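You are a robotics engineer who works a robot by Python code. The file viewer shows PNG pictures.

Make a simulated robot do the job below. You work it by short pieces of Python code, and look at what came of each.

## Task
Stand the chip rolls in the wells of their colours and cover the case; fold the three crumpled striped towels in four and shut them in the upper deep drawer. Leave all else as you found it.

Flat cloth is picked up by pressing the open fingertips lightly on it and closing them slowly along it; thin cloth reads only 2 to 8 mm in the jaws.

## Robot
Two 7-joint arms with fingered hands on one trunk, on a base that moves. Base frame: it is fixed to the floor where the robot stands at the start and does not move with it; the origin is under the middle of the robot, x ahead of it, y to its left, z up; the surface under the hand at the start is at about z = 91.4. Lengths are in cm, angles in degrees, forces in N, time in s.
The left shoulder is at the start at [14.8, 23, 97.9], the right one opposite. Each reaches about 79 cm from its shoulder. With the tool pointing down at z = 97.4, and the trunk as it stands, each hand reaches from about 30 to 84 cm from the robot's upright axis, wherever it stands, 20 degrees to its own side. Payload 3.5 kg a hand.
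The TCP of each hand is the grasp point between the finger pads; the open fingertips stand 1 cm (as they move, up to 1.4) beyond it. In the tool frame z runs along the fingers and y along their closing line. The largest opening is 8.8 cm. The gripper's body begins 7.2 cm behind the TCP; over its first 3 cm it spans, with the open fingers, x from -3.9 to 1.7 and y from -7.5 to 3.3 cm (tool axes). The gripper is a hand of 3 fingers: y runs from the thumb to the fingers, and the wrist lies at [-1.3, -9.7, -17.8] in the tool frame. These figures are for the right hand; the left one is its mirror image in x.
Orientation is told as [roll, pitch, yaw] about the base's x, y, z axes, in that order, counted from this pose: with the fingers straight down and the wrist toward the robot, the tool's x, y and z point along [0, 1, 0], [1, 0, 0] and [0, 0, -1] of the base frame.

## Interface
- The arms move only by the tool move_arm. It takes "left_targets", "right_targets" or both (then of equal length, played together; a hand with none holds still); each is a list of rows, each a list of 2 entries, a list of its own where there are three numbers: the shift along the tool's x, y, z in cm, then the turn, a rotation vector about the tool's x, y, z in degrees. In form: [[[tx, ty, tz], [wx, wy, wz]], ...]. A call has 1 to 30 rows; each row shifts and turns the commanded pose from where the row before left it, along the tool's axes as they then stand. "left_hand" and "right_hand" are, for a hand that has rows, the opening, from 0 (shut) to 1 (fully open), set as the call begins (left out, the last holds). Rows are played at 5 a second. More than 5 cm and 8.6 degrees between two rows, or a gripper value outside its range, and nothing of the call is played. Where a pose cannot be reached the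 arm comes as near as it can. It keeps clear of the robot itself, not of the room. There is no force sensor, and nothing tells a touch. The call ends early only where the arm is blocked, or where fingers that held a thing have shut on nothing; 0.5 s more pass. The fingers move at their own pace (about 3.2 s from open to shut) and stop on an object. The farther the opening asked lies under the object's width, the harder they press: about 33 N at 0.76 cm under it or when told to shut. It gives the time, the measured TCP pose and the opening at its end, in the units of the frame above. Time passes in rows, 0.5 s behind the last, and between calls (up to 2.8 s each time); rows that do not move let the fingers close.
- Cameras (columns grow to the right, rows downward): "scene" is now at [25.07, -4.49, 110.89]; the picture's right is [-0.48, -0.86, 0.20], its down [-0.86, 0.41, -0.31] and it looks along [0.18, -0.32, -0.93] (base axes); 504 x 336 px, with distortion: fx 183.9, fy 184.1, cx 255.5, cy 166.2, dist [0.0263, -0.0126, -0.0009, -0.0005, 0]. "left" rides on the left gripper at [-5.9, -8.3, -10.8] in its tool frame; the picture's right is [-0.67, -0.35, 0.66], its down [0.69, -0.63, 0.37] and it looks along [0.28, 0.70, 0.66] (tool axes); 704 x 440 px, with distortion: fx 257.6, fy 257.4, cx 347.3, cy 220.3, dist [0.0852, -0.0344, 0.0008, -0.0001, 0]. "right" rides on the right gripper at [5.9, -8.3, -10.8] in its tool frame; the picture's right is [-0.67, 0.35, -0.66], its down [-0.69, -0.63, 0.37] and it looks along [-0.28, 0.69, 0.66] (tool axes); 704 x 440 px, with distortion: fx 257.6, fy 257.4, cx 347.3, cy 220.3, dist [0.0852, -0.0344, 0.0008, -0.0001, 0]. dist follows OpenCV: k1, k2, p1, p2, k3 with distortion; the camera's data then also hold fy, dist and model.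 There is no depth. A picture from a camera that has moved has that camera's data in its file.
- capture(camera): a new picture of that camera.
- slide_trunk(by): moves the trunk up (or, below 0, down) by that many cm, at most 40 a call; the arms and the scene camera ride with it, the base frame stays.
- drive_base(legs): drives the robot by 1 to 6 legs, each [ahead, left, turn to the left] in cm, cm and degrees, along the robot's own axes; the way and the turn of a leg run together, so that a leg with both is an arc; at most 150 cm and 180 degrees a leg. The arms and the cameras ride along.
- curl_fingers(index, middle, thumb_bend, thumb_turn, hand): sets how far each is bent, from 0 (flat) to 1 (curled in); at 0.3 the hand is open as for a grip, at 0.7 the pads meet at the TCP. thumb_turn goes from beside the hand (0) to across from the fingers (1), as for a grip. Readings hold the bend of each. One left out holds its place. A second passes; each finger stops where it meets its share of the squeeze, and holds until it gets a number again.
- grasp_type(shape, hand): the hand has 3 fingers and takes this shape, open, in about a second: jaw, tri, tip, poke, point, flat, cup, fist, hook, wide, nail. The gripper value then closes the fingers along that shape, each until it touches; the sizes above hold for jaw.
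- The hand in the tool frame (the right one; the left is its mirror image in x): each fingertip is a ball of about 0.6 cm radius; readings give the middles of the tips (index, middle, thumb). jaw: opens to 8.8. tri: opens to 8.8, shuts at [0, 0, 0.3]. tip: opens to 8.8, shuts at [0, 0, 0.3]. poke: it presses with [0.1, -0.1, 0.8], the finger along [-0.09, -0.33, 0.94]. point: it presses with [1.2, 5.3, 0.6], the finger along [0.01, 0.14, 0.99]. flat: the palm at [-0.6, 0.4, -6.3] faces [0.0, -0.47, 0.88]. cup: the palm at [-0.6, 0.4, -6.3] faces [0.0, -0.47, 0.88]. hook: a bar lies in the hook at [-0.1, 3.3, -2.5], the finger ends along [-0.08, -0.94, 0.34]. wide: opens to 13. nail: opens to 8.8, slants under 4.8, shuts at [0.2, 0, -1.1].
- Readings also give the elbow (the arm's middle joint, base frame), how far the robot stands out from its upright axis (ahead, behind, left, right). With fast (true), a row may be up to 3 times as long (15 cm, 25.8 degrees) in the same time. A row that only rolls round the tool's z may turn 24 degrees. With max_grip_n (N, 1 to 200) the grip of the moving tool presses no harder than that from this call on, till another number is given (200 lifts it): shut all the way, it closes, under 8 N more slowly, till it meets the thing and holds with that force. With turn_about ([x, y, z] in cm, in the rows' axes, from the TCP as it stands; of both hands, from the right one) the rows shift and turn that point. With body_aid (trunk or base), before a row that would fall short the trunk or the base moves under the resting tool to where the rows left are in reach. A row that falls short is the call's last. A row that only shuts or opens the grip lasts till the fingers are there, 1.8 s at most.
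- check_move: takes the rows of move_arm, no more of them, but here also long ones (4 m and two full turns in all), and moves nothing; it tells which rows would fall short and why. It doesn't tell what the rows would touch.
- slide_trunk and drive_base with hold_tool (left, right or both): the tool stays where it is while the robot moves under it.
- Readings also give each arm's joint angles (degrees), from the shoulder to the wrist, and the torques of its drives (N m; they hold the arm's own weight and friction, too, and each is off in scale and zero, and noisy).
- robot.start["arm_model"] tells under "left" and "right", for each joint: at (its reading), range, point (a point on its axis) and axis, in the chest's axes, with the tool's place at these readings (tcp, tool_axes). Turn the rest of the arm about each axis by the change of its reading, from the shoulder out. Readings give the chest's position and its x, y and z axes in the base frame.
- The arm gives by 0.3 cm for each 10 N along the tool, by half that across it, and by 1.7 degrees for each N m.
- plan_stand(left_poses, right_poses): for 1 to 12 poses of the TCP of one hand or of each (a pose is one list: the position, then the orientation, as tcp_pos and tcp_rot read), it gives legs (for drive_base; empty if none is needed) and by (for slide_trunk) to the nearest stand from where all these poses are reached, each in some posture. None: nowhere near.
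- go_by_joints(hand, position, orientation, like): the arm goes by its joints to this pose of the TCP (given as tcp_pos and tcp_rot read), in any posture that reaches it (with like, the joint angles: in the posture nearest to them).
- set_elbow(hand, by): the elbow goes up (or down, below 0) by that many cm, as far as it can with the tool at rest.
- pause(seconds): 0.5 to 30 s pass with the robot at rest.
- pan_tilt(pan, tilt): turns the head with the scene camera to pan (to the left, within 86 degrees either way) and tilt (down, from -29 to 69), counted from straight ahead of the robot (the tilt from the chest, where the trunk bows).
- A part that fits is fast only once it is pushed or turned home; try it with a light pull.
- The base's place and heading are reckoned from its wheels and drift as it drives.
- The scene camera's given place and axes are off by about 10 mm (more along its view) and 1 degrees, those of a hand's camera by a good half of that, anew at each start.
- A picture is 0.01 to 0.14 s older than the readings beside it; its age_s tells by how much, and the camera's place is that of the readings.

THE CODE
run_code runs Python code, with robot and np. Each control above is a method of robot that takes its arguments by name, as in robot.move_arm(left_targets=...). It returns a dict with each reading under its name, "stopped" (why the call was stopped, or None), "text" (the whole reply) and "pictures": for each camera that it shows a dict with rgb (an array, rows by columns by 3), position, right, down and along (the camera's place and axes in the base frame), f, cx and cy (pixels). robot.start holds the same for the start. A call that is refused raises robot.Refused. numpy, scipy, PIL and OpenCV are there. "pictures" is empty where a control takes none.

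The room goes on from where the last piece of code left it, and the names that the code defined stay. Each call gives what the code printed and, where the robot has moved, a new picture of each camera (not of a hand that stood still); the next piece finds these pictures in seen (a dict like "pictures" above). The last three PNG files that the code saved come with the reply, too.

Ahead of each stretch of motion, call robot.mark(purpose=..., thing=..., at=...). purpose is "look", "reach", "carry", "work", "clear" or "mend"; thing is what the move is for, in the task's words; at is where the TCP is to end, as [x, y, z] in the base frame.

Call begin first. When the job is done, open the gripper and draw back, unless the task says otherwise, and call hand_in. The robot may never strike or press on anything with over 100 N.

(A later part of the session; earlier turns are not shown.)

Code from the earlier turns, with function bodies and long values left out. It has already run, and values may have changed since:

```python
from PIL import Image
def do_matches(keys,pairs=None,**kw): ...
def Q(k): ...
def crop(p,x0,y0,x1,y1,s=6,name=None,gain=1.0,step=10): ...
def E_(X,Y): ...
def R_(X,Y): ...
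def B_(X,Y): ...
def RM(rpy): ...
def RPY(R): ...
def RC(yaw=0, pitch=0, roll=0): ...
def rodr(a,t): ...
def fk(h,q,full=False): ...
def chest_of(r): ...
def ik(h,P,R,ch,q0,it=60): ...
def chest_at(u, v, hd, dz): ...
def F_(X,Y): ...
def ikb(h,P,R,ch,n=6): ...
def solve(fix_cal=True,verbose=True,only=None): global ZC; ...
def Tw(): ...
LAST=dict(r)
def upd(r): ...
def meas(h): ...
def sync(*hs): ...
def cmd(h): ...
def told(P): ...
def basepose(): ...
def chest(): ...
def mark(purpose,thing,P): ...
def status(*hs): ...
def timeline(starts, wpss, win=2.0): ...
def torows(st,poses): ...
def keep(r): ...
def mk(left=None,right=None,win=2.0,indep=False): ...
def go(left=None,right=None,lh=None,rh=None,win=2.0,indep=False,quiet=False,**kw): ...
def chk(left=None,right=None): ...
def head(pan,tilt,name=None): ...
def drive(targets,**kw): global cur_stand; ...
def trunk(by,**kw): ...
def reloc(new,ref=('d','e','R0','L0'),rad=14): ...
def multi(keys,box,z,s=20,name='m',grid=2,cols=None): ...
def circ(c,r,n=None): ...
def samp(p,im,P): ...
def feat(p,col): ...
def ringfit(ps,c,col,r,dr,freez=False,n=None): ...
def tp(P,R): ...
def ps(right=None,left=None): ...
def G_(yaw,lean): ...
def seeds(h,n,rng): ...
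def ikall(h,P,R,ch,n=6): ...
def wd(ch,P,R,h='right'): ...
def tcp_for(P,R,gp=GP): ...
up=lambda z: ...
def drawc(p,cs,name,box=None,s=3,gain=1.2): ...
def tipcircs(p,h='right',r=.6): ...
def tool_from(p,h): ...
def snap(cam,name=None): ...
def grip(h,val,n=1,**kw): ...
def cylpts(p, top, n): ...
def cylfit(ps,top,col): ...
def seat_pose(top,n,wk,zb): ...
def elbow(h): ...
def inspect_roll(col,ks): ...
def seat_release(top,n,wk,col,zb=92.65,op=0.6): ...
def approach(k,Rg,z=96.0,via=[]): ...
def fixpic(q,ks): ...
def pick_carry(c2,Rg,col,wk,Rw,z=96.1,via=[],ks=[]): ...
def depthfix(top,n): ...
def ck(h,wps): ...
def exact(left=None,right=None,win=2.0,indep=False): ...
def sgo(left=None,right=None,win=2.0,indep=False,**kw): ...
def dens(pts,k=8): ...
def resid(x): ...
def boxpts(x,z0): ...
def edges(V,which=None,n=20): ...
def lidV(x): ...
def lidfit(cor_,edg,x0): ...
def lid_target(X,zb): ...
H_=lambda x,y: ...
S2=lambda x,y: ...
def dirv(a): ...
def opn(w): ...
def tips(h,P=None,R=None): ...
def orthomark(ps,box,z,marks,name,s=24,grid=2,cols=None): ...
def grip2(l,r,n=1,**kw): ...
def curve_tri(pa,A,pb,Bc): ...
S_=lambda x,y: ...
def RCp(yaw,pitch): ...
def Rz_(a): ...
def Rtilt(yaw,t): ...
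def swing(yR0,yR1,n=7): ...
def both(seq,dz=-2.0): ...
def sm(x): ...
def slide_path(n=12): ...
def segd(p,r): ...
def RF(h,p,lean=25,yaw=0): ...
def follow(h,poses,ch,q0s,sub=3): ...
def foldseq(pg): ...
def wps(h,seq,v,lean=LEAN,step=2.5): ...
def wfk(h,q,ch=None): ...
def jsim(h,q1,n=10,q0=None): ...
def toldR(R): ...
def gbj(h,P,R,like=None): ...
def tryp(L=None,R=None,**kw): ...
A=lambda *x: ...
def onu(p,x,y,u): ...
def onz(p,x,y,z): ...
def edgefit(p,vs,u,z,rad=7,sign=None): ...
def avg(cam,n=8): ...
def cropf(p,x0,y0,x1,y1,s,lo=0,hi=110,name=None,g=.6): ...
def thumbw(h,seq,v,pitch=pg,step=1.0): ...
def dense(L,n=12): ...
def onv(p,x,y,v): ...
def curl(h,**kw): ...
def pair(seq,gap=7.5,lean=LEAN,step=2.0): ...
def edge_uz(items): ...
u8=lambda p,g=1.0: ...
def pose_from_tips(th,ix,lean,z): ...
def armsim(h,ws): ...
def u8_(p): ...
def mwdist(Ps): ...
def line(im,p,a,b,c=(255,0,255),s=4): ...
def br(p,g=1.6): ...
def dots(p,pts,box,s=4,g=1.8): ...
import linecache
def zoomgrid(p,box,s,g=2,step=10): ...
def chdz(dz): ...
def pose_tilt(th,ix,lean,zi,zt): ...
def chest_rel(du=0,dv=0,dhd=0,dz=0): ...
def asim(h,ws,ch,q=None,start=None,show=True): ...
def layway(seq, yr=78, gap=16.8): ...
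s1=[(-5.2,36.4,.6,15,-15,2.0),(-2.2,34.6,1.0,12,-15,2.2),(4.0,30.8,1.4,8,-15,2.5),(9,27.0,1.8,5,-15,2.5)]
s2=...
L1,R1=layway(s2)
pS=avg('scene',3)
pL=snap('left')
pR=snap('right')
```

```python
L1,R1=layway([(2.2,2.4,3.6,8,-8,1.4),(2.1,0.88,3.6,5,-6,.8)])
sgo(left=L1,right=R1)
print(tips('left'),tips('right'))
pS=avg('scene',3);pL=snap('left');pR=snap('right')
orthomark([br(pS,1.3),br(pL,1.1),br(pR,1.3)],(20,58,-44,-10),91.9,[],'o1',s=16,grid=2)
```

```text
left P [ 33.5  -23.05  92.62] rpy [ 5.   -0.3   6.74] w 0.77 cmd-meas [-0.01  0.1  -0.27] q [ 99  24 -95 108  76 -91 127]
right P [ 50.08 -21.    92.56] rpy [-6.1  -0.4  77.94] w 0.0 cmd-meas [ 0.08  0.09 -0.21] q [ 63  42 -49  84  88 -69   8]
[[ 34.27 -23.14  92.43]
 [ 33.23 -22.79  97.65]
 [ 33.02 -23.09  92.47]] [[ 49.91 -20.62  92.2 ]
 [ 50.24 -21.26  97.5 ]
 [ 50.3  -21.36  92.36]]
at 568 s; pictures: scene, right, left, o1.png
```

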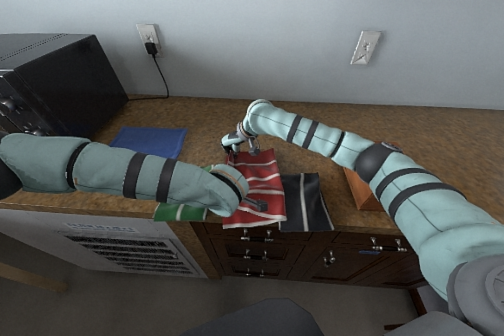

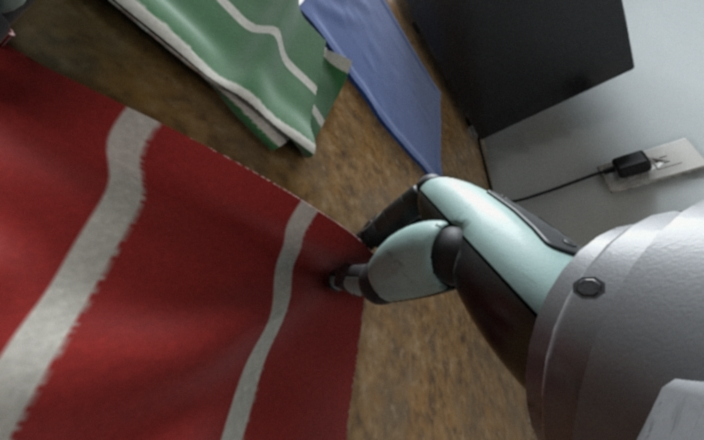

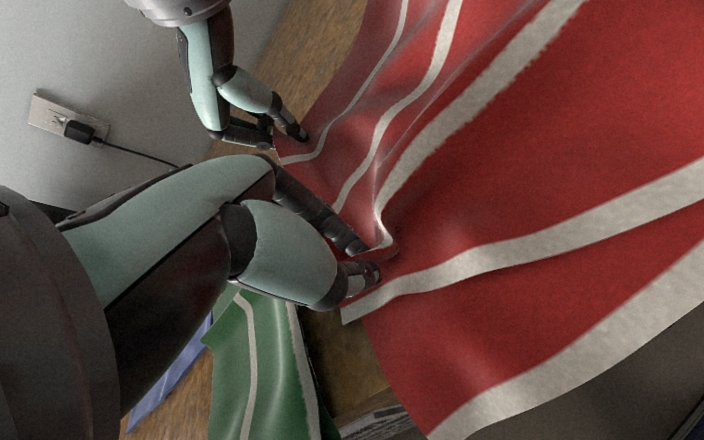

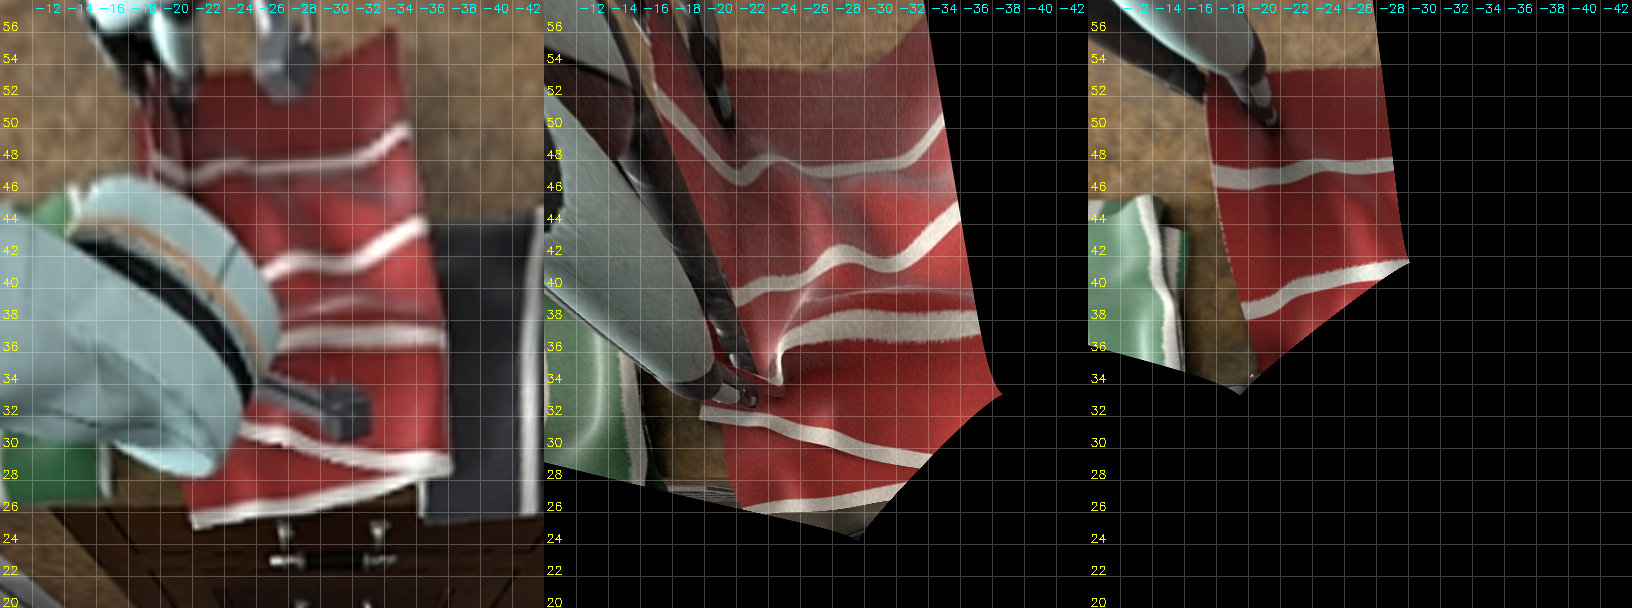

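```python
Pl,Rl=cmd('left');Pr,Rr2=cmd('right')
Pl2=Pl+A(-.3,3.0,0);Pr2=Pr+A(-.1,1.9,-.05)
sgo(left=[(Pl2,Rl,.7)],right=[(Pr2,Rr2,.7)],win=1)
Rl3=RC(3,28,3);Pl3=Pl2+A(0,0,4.0)
asim('left',[(Pl3,Rl3),(Pl2,Rl3)],chest())
sgo(left=[(Pl2+up(1.5),RC(5,8,4),1.2),(Pl3,Rl3,1.5)])
pS=avg('scene',3);pL=snap('left');pR=snap('right')
orthomark([br(pS,1.3),br(pL,1.1),br(pR,1.3)],(20,58,-44,-10),91.9,[],'o1',s=16,grid=2)
```

```text
left P [ 33.18 -20.11  92.61] rpy [ 4.9  -0.4   6.74] w 0.77 cmd-meas [ 0.01  0.16 -0.26] q [ 98  29 -95 112  74 -90 126]
right P [ 49.98 -19.15  92.53] rpy [-6.2  -0.4  78.04] w 0.0 cmd-meas [ 0.08  0.15 -0.23] q [ 64  39 -50  82  87 -69   8]
  left [101.  28. -88.  90. 114. -89.  90.] el [ 16.   3. 123.] wr [ 33. -20. 117.] 0.0
  left [ 97.  26. -89.  89. 109. -86.  89.] el [ 17.   3. 120.] wr [ 33. -20. 113.] 0.0
left P [ 33.25 -20.08  96.45] rpy [ 2.7  28.2   2.84] w 0.63 cmd-meas [-0.06  0.13 -0.1 ] q [101  28 -88  92 114 -89  90]
at 571 s; pictures: scene, right, left, o1.png
```

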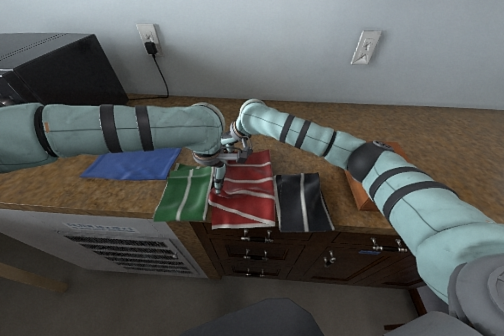

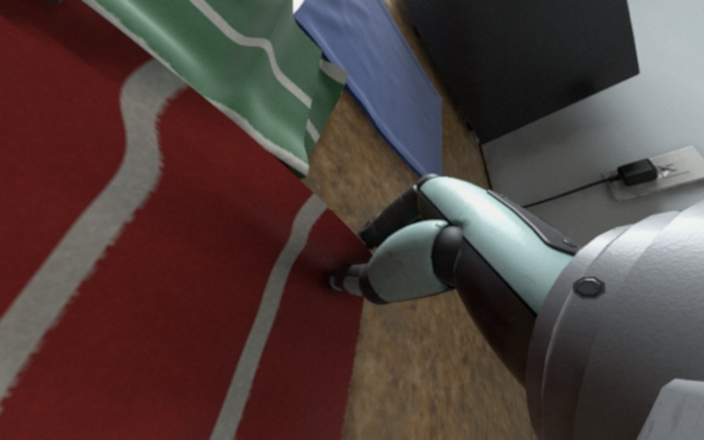

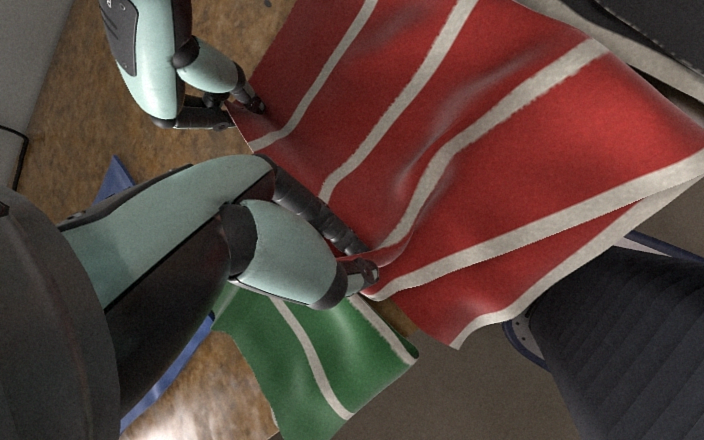

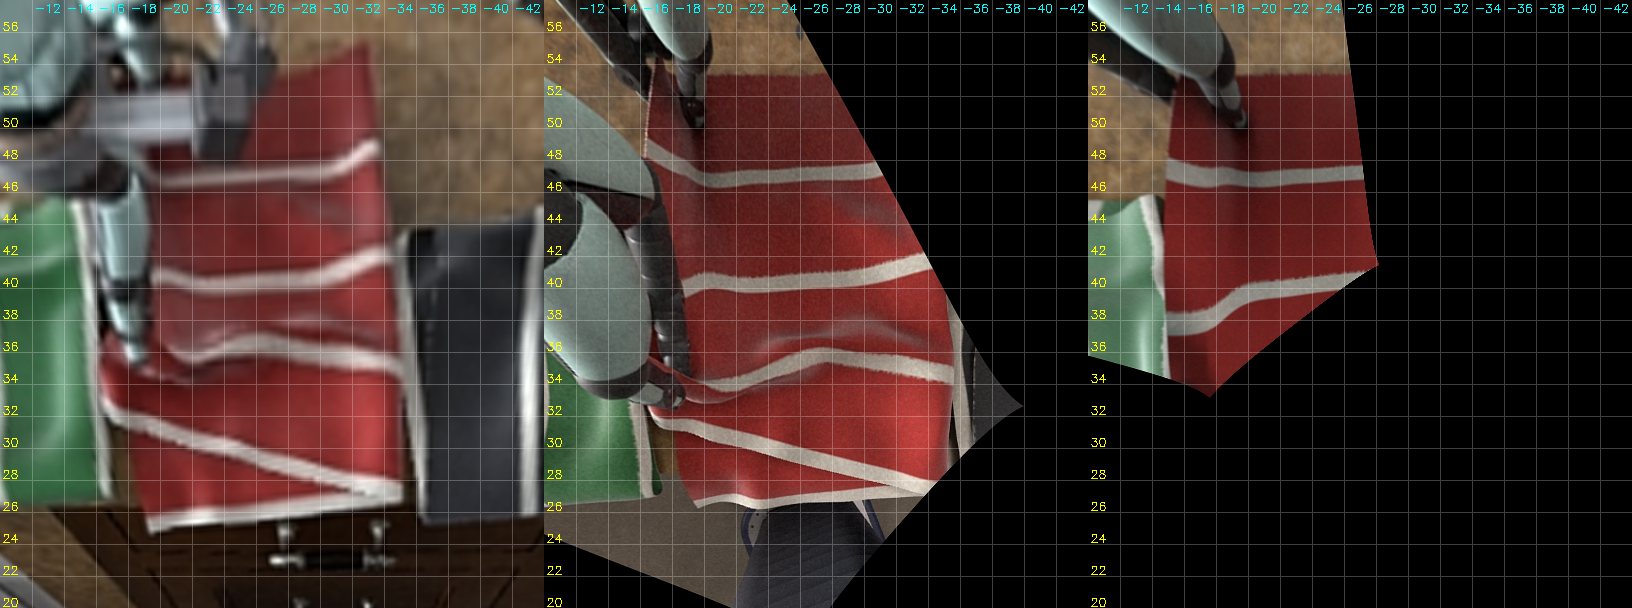

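```python
sgo(left=[(Pl3+A(0,0,.6),RC(3,22,3),.3,6),(Pl3+A(0,0,2.6),RC(3,12,3),1.0)],lh=opn(4.0))
pS=avg('scene',3);pL=snap('left');pR=snap('right')
orthomark([br(pS,1.3),br(pL,1.1),br(pR,1.3)],(20,58,-44,-10),91.9,[],'o1',s=16,grid=2)
```

```text
left P [ 33.27 -20.1   98.94] rpy [ 3.2  12.1   2.84] w 4.09 cmd-meas [-0.08  0.15  0.01] q [104  34 -88 106  97 -85 104]
at 574 s; pictures: scene, left, o1.png
```

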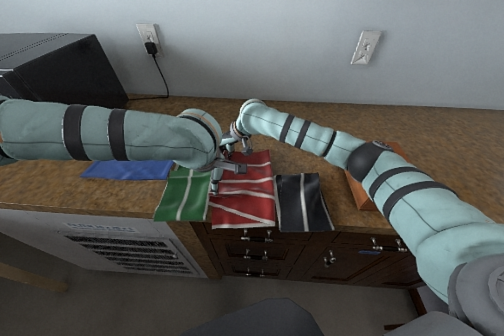

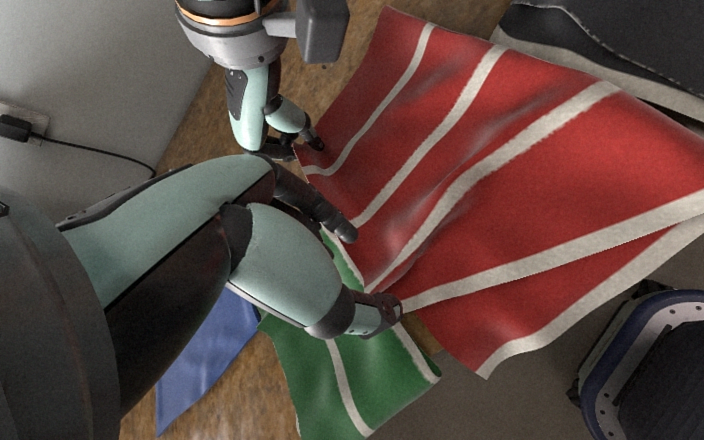

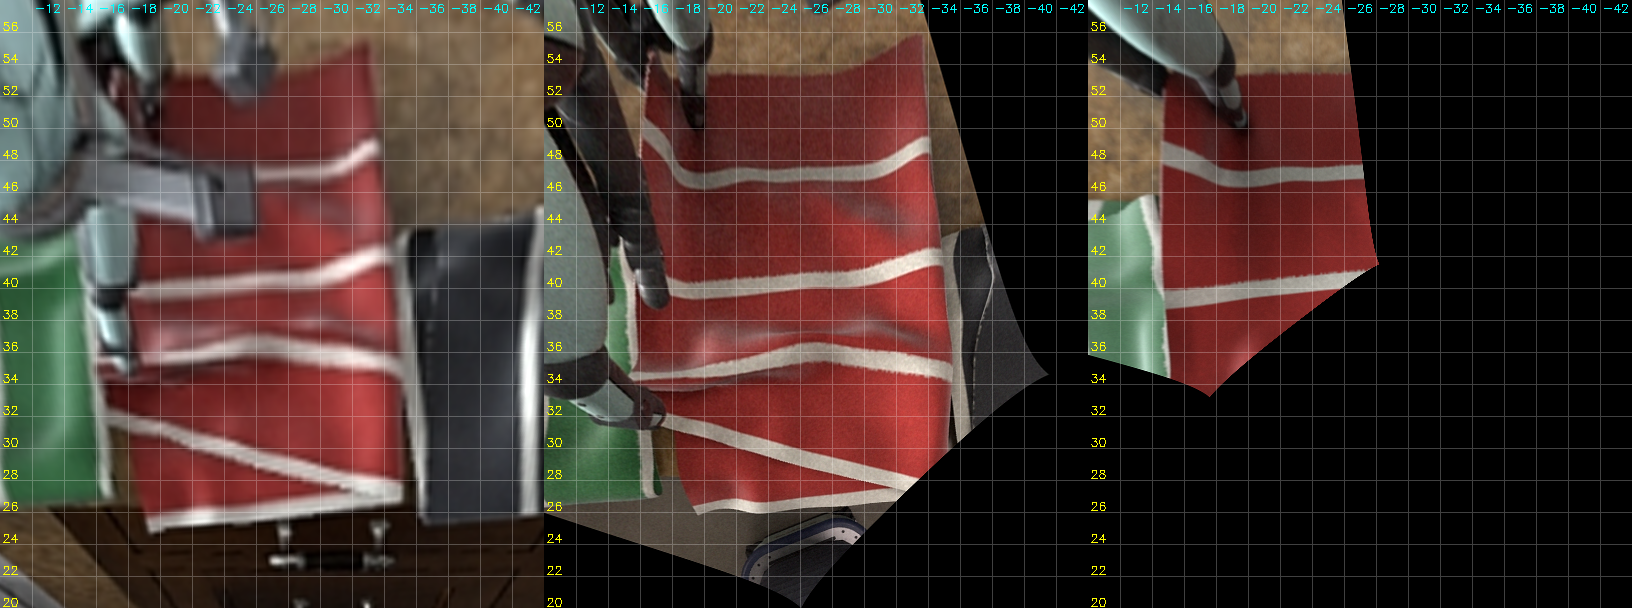

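```python
Rs_=RC(6,-22,0);TB=np.array(LAST['left_fingertips'][2])
def at_thumb(u,v,z): return A(u,v,z)-Rs_@TB
mark('work','red striped towel, smooth the top layer',at_thumb(28.9,-21.3,92.1))
ws=[(at_thumb(32.6,-19.8,94.6),Rs_,2.0),(at_thumb(33.3,-19.8,92.1),Rs_,.9)]
sgo(left=ws,win=1.5);print(tips('left'))
pL=snap('left');a=br(pL,1.1)['rgb']
sgo(left=[(at_thumb(28.9,-21.2,92.1),Rs_,.7)],win=1);print(tips('left'))
pS=avg('scene',3);pL=snap('left');pR=snap('right')
orthomark([br(pS,1.3),br(pL,1.1),br(pR,1.3)],(20,58,-44,-10),91.9,[],'o1',s=16,grid=2)
```

```text
left P [ 35.65 -19.66  93.42] rpy [  0.1  -22.     5.94] w 4.04 cmd-meas [ 0.07  0.14 -0.15] q [ 91  30 -98 118  46 -97 140]
[[ 38.18 -19.43  94.09]
 [ 33.79 -19.08  97.06]
 [ 33.44 -19.94  92.24]]
left P [ 31.45 -21.01  93.49] rpy [  0.1  -22.2    5.94] w 4.15 cmd-meas [-0.14  0.08 -0.22] q [  89   29  -98  125   50 -110  148]
[[ 33.98 -20.77  94.17]
 [ 29.59 -20.42  97.12]
 [ 29.13 -21.3   92.32]]
at 578 s; pictures: scene, left, o1.png
```

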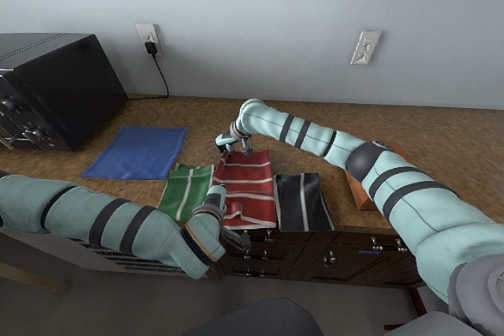

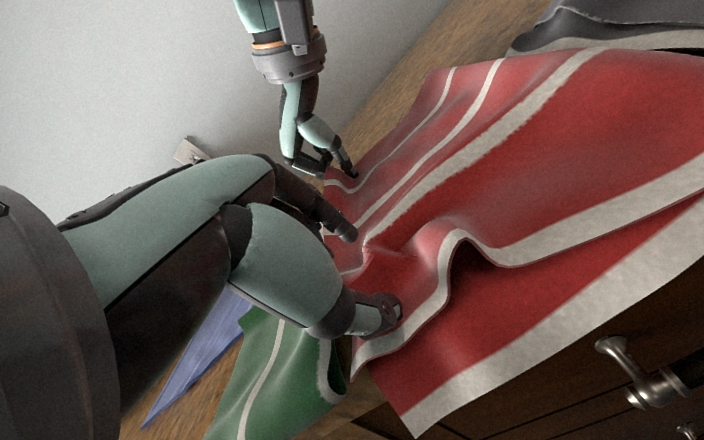

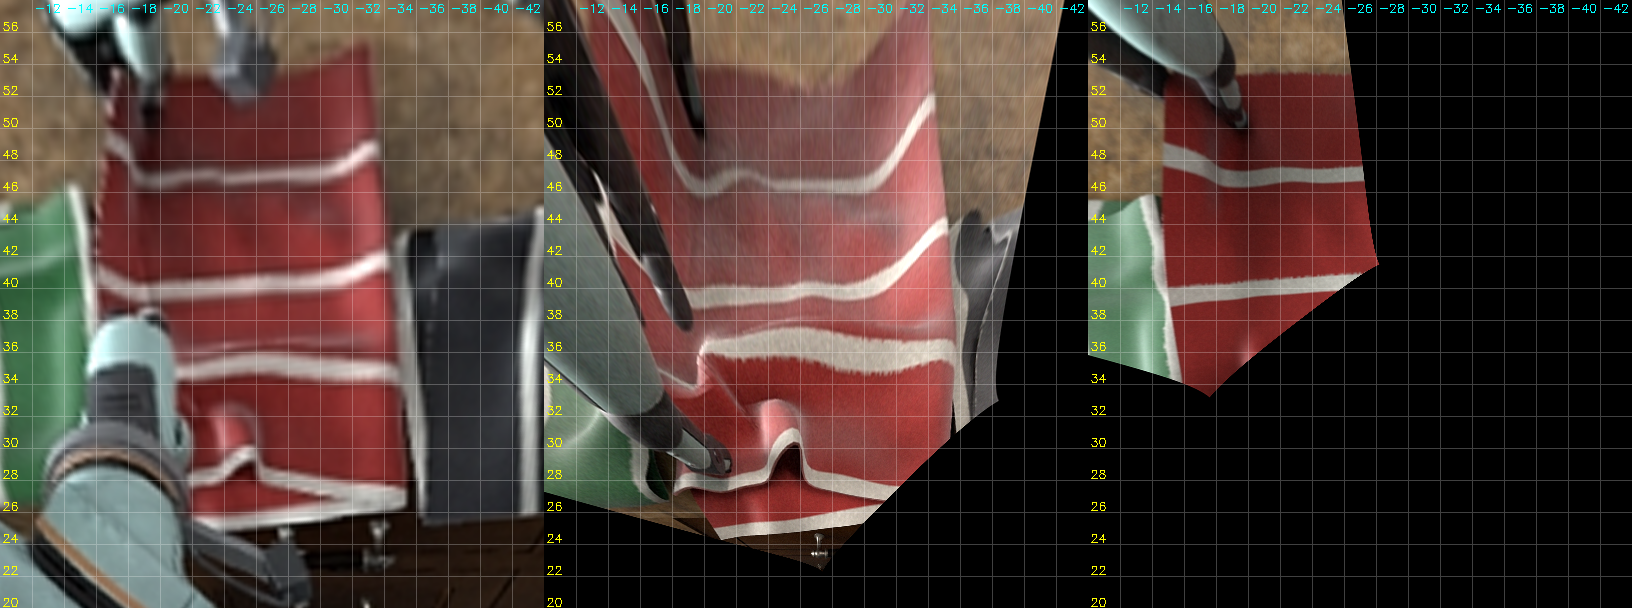

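```python
sgo(left=[(at_thumb(28.9,-20.0,92.1),Rs_,.6),(at_thumb(29.3,-20.0,93.6),Rs_,1.0),(at_thumb(31.6,-20.4,93.7),Rs_,1.4),(at_thumb(31.8,-20.4,92.15),Rs_,.8)],win=1)
pL=snap('left');Image.fromarray(br(pL,1.1)['rgb']).save('o2.png')
sgo(left=[(at_thumb(28.9,-20.3,92.15),Rs_,.7),(at_thumb(28.9,-20.3,92.15),Rs_,.7,1),(at_thumb(28.7,-20.3,96),Rs_,1.5)],win=1);print(tips('left'))
pS=avg('scene',3);pL=snap('left');pR=snap('right')
orthomark([br(pS,1.3),br(pL,1.1),br(pR,1.3)],(20,58,-44,-10),91.9,[],'o1',s=16,grid=2)
```

```text
left P [ 34.16 -20.23  93.44] rpy [  0.1  -22.1    5.94] w 4.09 cmd-meas [ 0.06  0.11 -0.12] q [  91   30  -98  120   47 -101  143]
left P [ 31.15 -20.13  97.09] rpy [  0.1  -22.1    5.94] w 4.2 cmd-meas [-0.04  0.1   0.08] q [  94   33  -95  130   56 -110  147]
[[ 33.68 -19.89  97.77]
 [ 29.29 -19.54 100.73]
 [ 28.71 -20.4   95.93]]
at 583 s; pictures: scene, left, o2.png, o1.png
```

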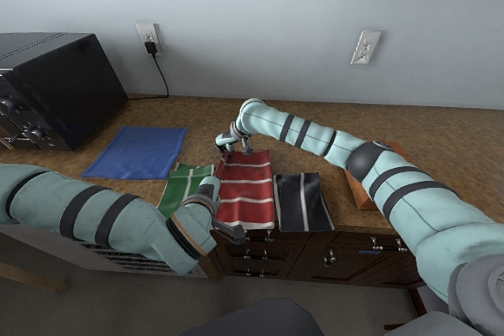

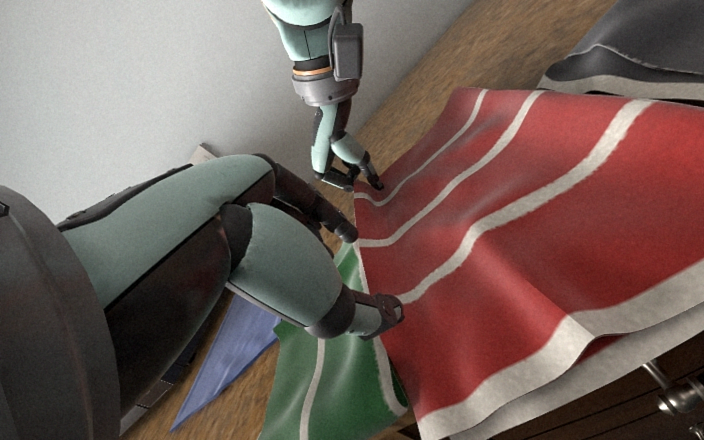

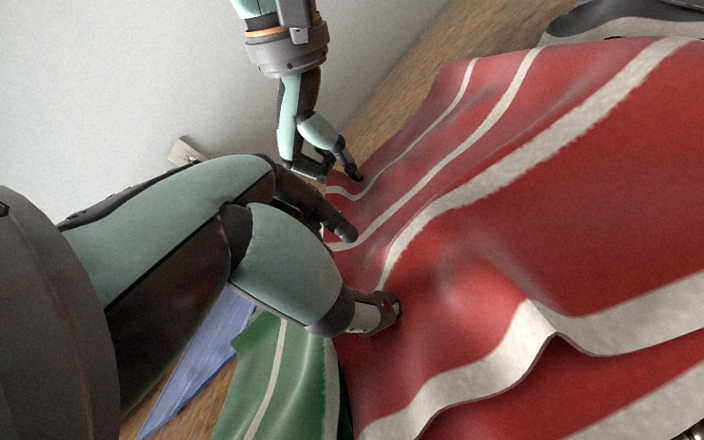

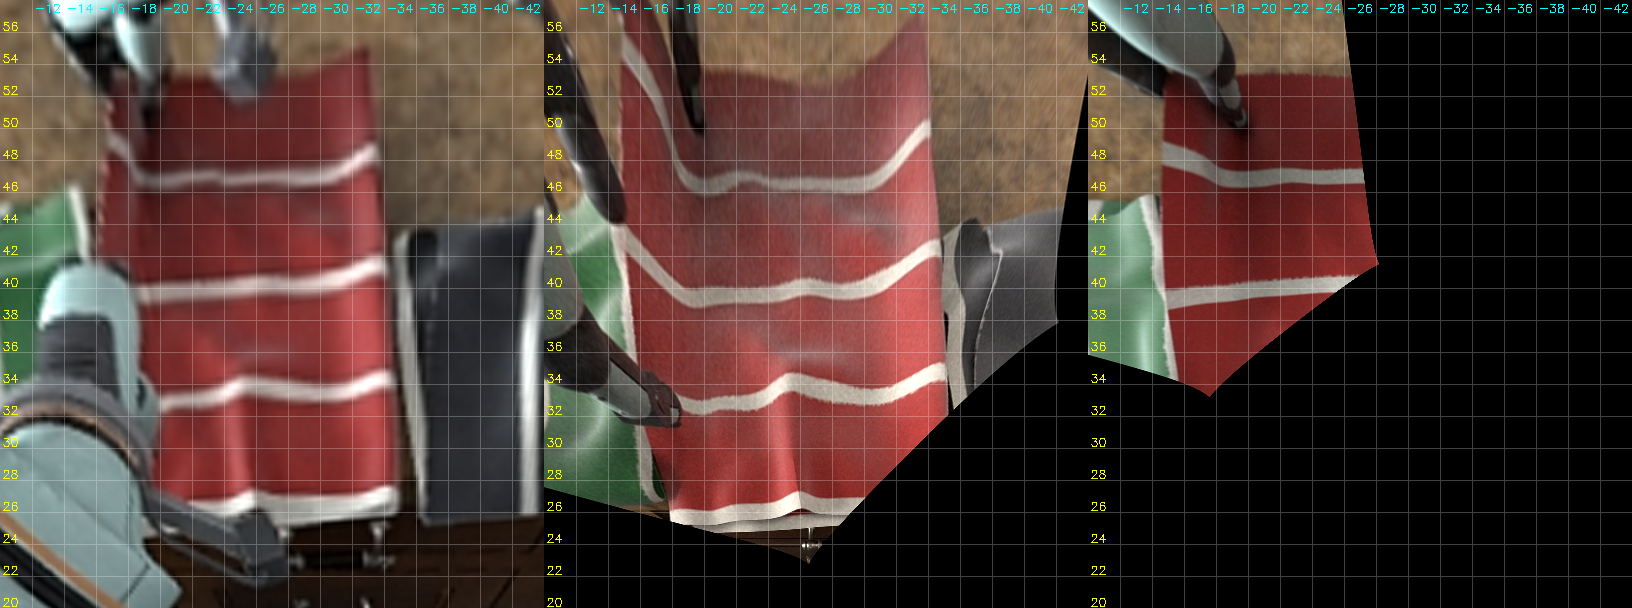

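```python
Pr,Rr2=cmd('right')
mark('clear','red striped towel',Pr+up(9))
sgo(right=[(Pr+A(0,0,.7),Rr2,.2,5),(Pr+A(-.5,-1.2,4),Rr2,1.3),(Pr+A(-4,-7,10),RC(55,-10,10),3)],rh=opn(3.6),win=1.2)
pS=avg('scene',4);pL=snap('left');pR=snap('right')
orthomark([br(pS,1.3),br(pL,1.1),br(pR,1.3)],(20,58,-44,-10),91.9,[],'o1',s=16,grid=2)
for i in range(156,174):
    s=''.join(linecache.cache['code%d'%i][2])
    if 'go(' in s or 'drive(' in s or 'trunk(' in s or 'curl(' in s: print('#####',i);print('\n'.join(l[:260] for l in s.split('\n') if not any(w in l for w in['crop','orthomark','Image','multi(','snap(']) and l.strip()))
```

```text
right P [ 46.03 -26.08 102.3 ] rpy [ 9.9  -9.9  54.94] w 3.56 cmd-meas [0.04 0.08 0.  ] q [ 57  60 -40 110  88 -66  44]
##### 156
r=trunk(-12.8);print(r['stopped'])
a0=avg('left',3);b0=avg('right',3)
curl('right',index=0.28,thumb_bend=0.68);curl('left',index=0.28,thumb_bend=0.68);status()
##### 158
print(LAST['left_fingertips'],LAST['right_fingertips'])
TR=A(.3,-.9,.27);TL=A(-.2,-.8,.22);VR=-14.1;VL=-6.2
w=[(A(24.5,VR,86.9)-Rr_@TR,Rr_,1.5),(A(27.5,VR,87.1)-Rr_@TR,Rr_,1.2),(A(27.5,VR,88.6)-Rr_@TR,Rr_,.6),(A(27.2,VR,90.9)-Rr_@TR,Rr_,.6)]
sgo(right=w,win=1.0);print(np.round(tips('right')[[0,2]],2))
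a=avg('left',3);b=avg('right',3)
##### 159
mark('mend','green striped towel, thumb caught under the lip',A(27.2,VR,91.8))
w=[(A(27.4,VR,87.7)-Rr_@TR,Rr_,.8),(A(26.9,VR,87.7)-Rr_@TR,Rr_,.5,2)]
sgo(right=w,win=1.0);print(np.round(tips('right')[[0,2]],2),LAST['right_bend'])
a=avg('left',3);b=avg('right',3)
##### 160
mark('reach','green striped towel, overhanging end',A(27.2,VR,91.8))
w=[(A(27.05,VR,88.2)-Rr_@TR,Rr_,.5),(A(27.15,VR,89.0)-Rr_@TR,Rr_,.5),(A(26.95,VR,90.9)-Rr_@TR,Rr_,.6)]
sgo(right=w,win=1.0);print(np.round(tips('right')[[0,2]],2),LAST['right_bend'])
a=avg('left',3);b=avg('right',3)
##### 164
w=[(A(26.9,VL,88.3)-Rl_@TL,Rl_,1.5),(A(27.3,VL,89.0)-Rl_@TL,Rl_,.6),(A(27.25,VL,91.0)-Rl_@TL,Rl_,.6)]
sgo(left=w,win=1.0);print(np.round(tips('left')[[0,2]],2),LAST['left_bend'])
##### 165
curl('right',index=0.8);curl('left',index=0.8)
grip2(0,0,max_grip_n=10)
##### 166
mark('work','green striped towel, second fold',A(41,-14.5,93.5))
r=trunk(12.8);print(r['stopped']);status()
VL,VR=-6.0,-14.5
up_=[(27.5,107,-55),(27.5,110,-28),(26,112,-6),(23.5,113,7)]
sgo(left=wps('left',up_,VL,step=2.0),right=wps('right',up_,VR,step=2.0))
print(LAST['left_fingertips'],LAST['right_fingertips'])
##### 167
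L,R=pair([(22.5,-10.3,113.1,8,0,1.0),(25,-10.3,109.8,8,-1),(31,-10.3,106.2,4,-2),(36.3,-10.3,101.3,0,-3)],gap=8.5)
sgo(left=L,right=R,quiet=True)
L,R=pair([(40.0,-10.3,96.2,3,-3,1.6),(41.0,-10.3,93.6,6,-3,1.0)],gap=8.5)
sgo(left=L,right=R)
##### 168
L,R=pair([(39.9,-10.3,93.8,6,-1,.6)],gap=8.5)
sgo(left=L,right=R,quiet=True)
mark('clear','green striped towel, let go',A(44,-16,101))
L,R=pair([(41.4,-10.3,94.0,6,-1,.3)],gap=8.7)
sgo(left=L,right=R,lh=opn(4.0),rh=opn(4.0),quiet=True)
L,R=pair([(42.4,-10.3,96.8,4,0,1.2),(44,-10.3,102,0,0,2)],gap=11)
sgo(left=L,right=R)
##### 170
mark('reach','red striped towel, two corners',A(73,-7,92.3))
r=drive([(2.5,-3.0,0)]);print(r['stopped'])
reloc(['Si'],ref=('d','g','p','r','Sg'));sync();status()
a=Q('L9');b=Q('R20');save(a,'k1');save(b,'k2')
at 587 s; pictures: scene, right, o1.png
```

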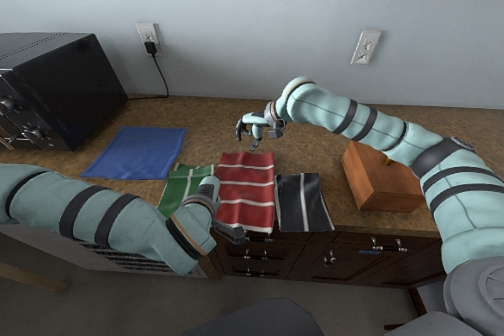

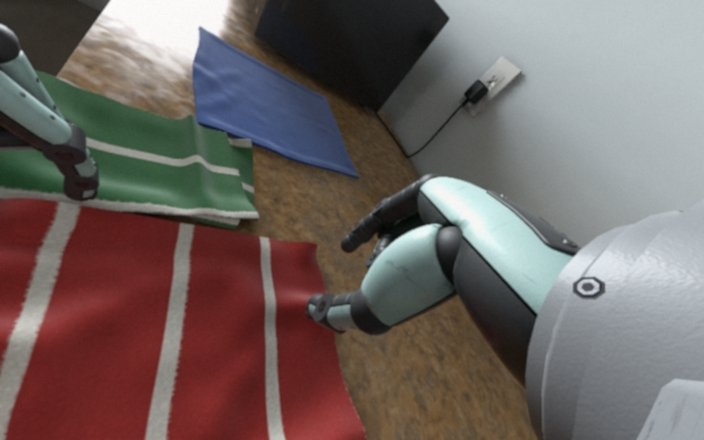

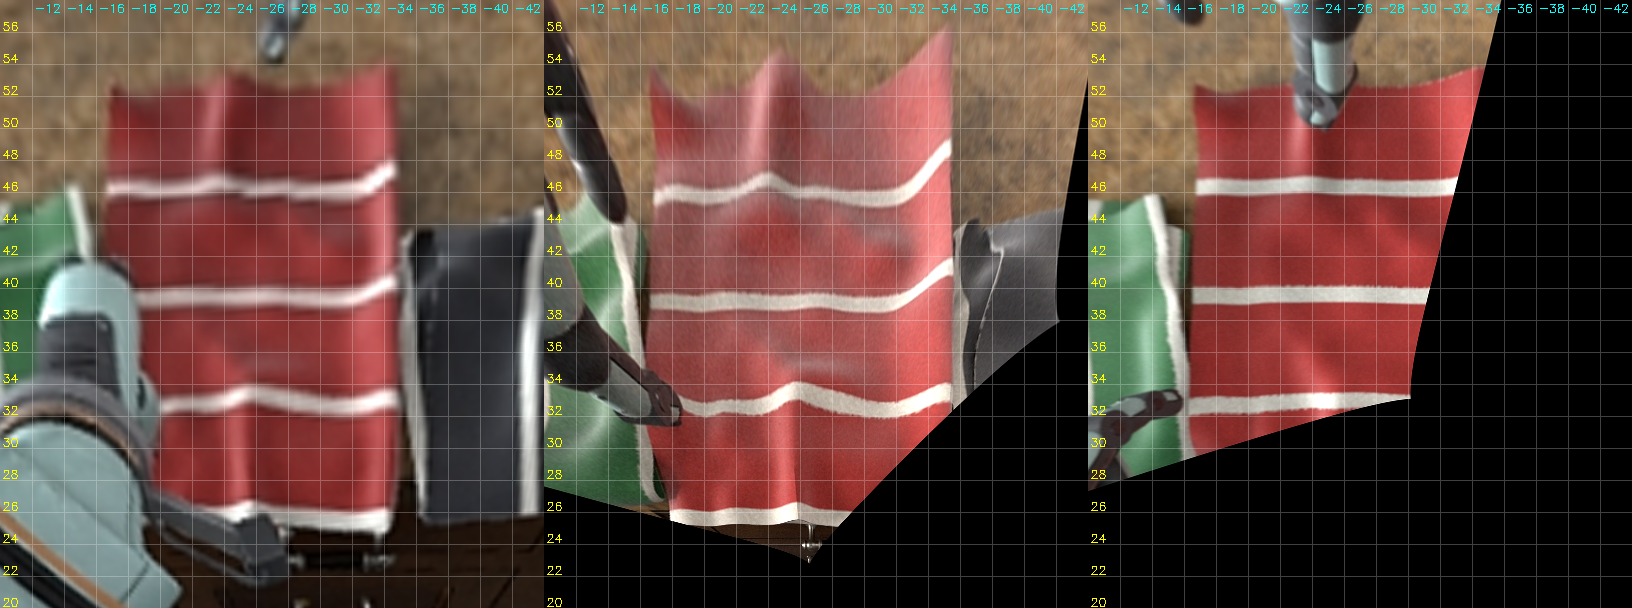

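```python
mark('reach','red striped towel, overhanging end',A(27.2,-33,91.8))
sgo(left=[(cmd('left')[0]+A(3,2,4),RC(6,-35,-8),2.5)])
drive([(-15.8,-27,0)])
head(0,47,'rs4');reloc(['rs4'],ref=('d','g','p','r','Sg','red0','rs2','rs3'));sync();status('left','right')
L,R=pair([(31,-27.3,102,-55,0,3.2),(26,-27.3,101,-75,0,3.2),(21,-27.3,97,-82,0,3),(21.5,-27.3,88.6,-82,0,3)],gap=11)
asim('left',L,chest());asim('right',R,chest());print(exact(L,R))
```

```text
left P [ 34.2  -18.16 101.13] rpy [ -7.9  -35.     5.84] w 4.2 cmd-meas [-0.09  0.13  0.04] q [  93   42  -96  132   34 -100  146]
[[-5.2352676964414675, 8.035650087489687, -21.33704453485603]] -> [-14.34 -25.64  -0.16]
{11: array([ -0.3 ,   0.57, -17.09])}
{('rs4', 'd'): (41, 0.09), ('rs4', 'g'): (38, 0.13), ('rs4', 'p'): (35, 0.05), ('rs4', 'r'): (50, 0.05), ('rs4', 'Sg'): (77, 0.08), ('rs4', 'red0'): (41, 0.12), ('rs4', 'rs2'): (63, 0.08), ('rs4', 'rs3'): (69, 0.05)}
base [-14.29 -25.67   0.21]
left P [ 30.08 -27.71 101.1 ] rpy [ -7.9  -35.   -15.49] w 4.2 cmd-meas [0. 0. 0.] q [  93   42  -96  132   34 -100  146]
right P [ 38.19 -39.43 102.24] rpy [ 9.9  -9.8  33.71] w 3.56 cmd-meas [0. 0. 0.] q [ 57  60 -40 110  88 -66  44]
  left [  80.   55. -105.  131.  -17.  -92.  167.] el [ 16.  15. 116.] wr [ 14. -10. 102.] 0.0
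  left [  70.   49. -110.  127.  -37. -109.  166.] el [ 16.  14. 110.] wr [ 10. -10.  95.] 0.0
  left [  61.   43. -115.  121.  -47. -119.  165.] el [ 14.  12. 105.] wr [  6. -10.  89.] 0.02
  left [  44.   39. -104.  103.  -64. -106.  169.] el [ 8. 13. 98.] wr [  7. -10.  81.] 0.02
  right [ 10.  25. -25. 131.  -1. -31.  59.] el [ -6. -61.  90.] wr [ 14. -44. 102.] 0.01
  right [ -7.  15. -23. 127. -27.   7.  43.] el [-15. -57.  88.] wr [ 10. -44.  95.] 0.0
  right [-18.   9. -22. 121. -34.  33.  28.] el [-21. -54.  89.] wr [  6. -44.  89.] 0.02
  right [-16.   6. -20. 102. -36.  51.  16.] el [-20. -52.  89.] wr [  7. -44.  81.] 0.03
True
at 592 s; pictures: scene, right, left
```

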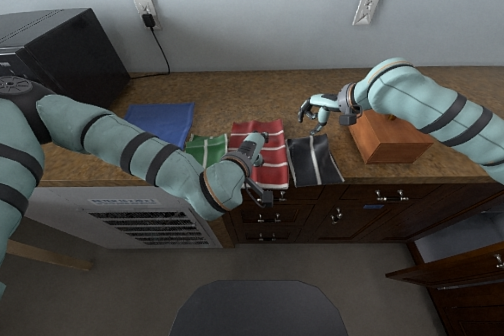

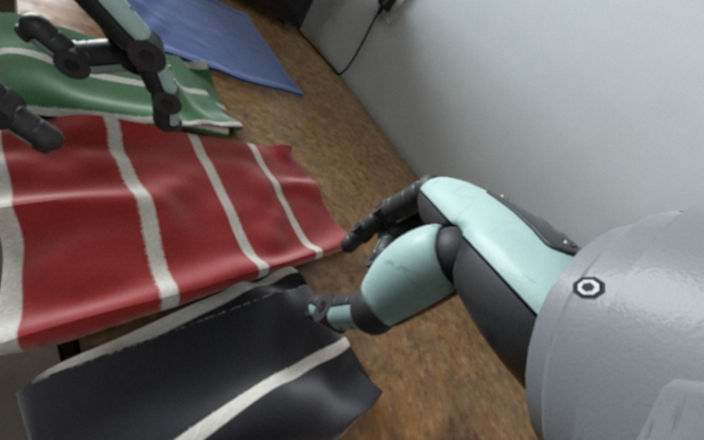

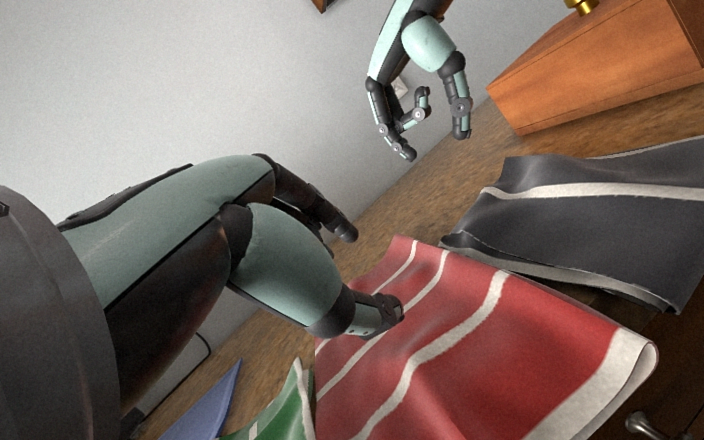

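```python
sgo(left=L,right=R)
curl('right',index=0.28,thumb_bend=0.68);curl('left',index=0.28,thumb_bend=0.68)
print(tips('left'),tips('right'),elbow('left'),elbow('right'))
a=avg('left',3);b=avg('right',3);c=avg('scene',3)
Image.fromarray(np.concatenate([zoomgrid(a,(300,100,640,340),3,1.3,20),zoomgrid(b,(100,100,440,340),3,1.3,20)],1)).save('o1.png')
orthomark([br(c,1.3)],(20,56,-44,-10),91.9,[],'o2',s=20,grid=2)
```

```text
left P [ 21.46 -21.79  88.67] rpy [-35.5  -82.    -0.39] w 4.19 cmd-meas [ 0.04 -0.01 -0.07] q [  45   39 -105  103  -63 -108  169]
right P [ 21.53 -32.79  88.55] rpy [ 34.9  -81.9    0.91] w 3.58 cmd-meas [-0.03 -0.01  0.05] q [-16   9 -22 103 -29  50  12]
right None [0.4, 0.93, 0.68, 1.0] [[0.48, 3.92, 0.4], [-0.7, -0.29, -3.95], [0.14, -0.86, 0.27]] 3.32
left None [0.39, 0.93, 0.68, 1.0] [[-0.49, 3.92, 0.45], [0.78, -0.29, -4.04], [-0.21, -0.73, 0.13]] 3.29
[[ 22.07 -22.49  92.56]
 [ 18.62 -18.82  88.8 ]
 [ 21.33 -22.07  87.97]] [[ 22.13 -32.28  93.29]
 [ 18.72 -35.67  88.67]
 [ 21.47 -32.52  87.71]] [ 8.69 12.45 98.5 ] [-19.47 -53.59  89.  ]
at 599 s; pictures: scene, right, left, o2.png
```

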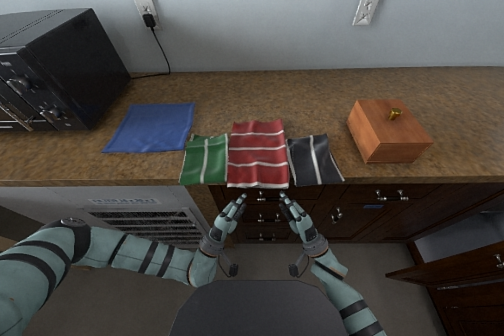

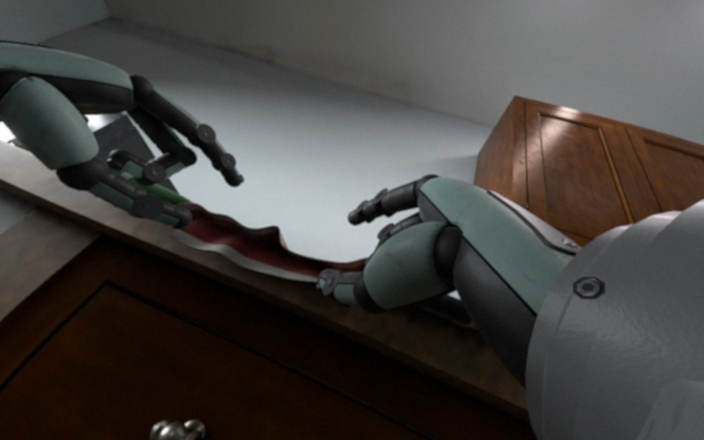

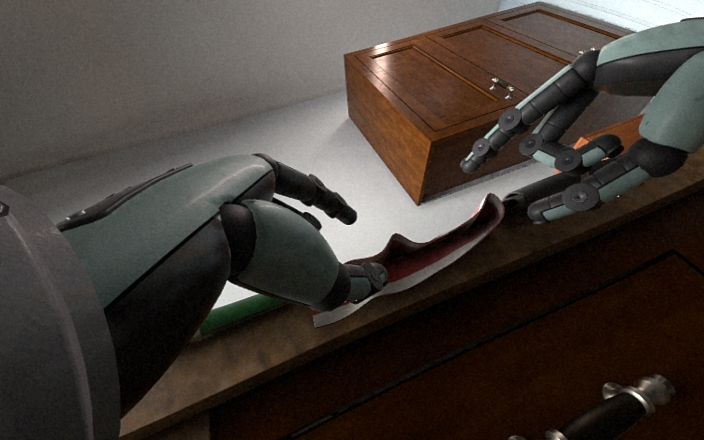

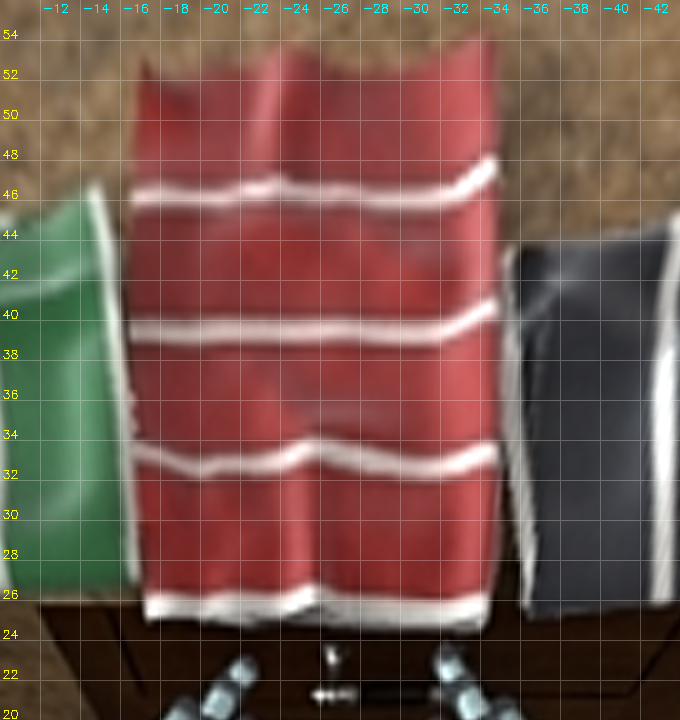

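```python
Image.fromarray(np.concatenate([zoomgrid(a,(290,170,540,340),5,2.2,20),zoomgrid(b,(140,170,390,340),5,2.6,20)],0)).save('o1.png')
Image.fromarray(zoomgrid(c,(215,170,305,205),12,1.3,5)).save('o2.png')
```

```text
at 599 s; pictures: o1.png, o2.png
```

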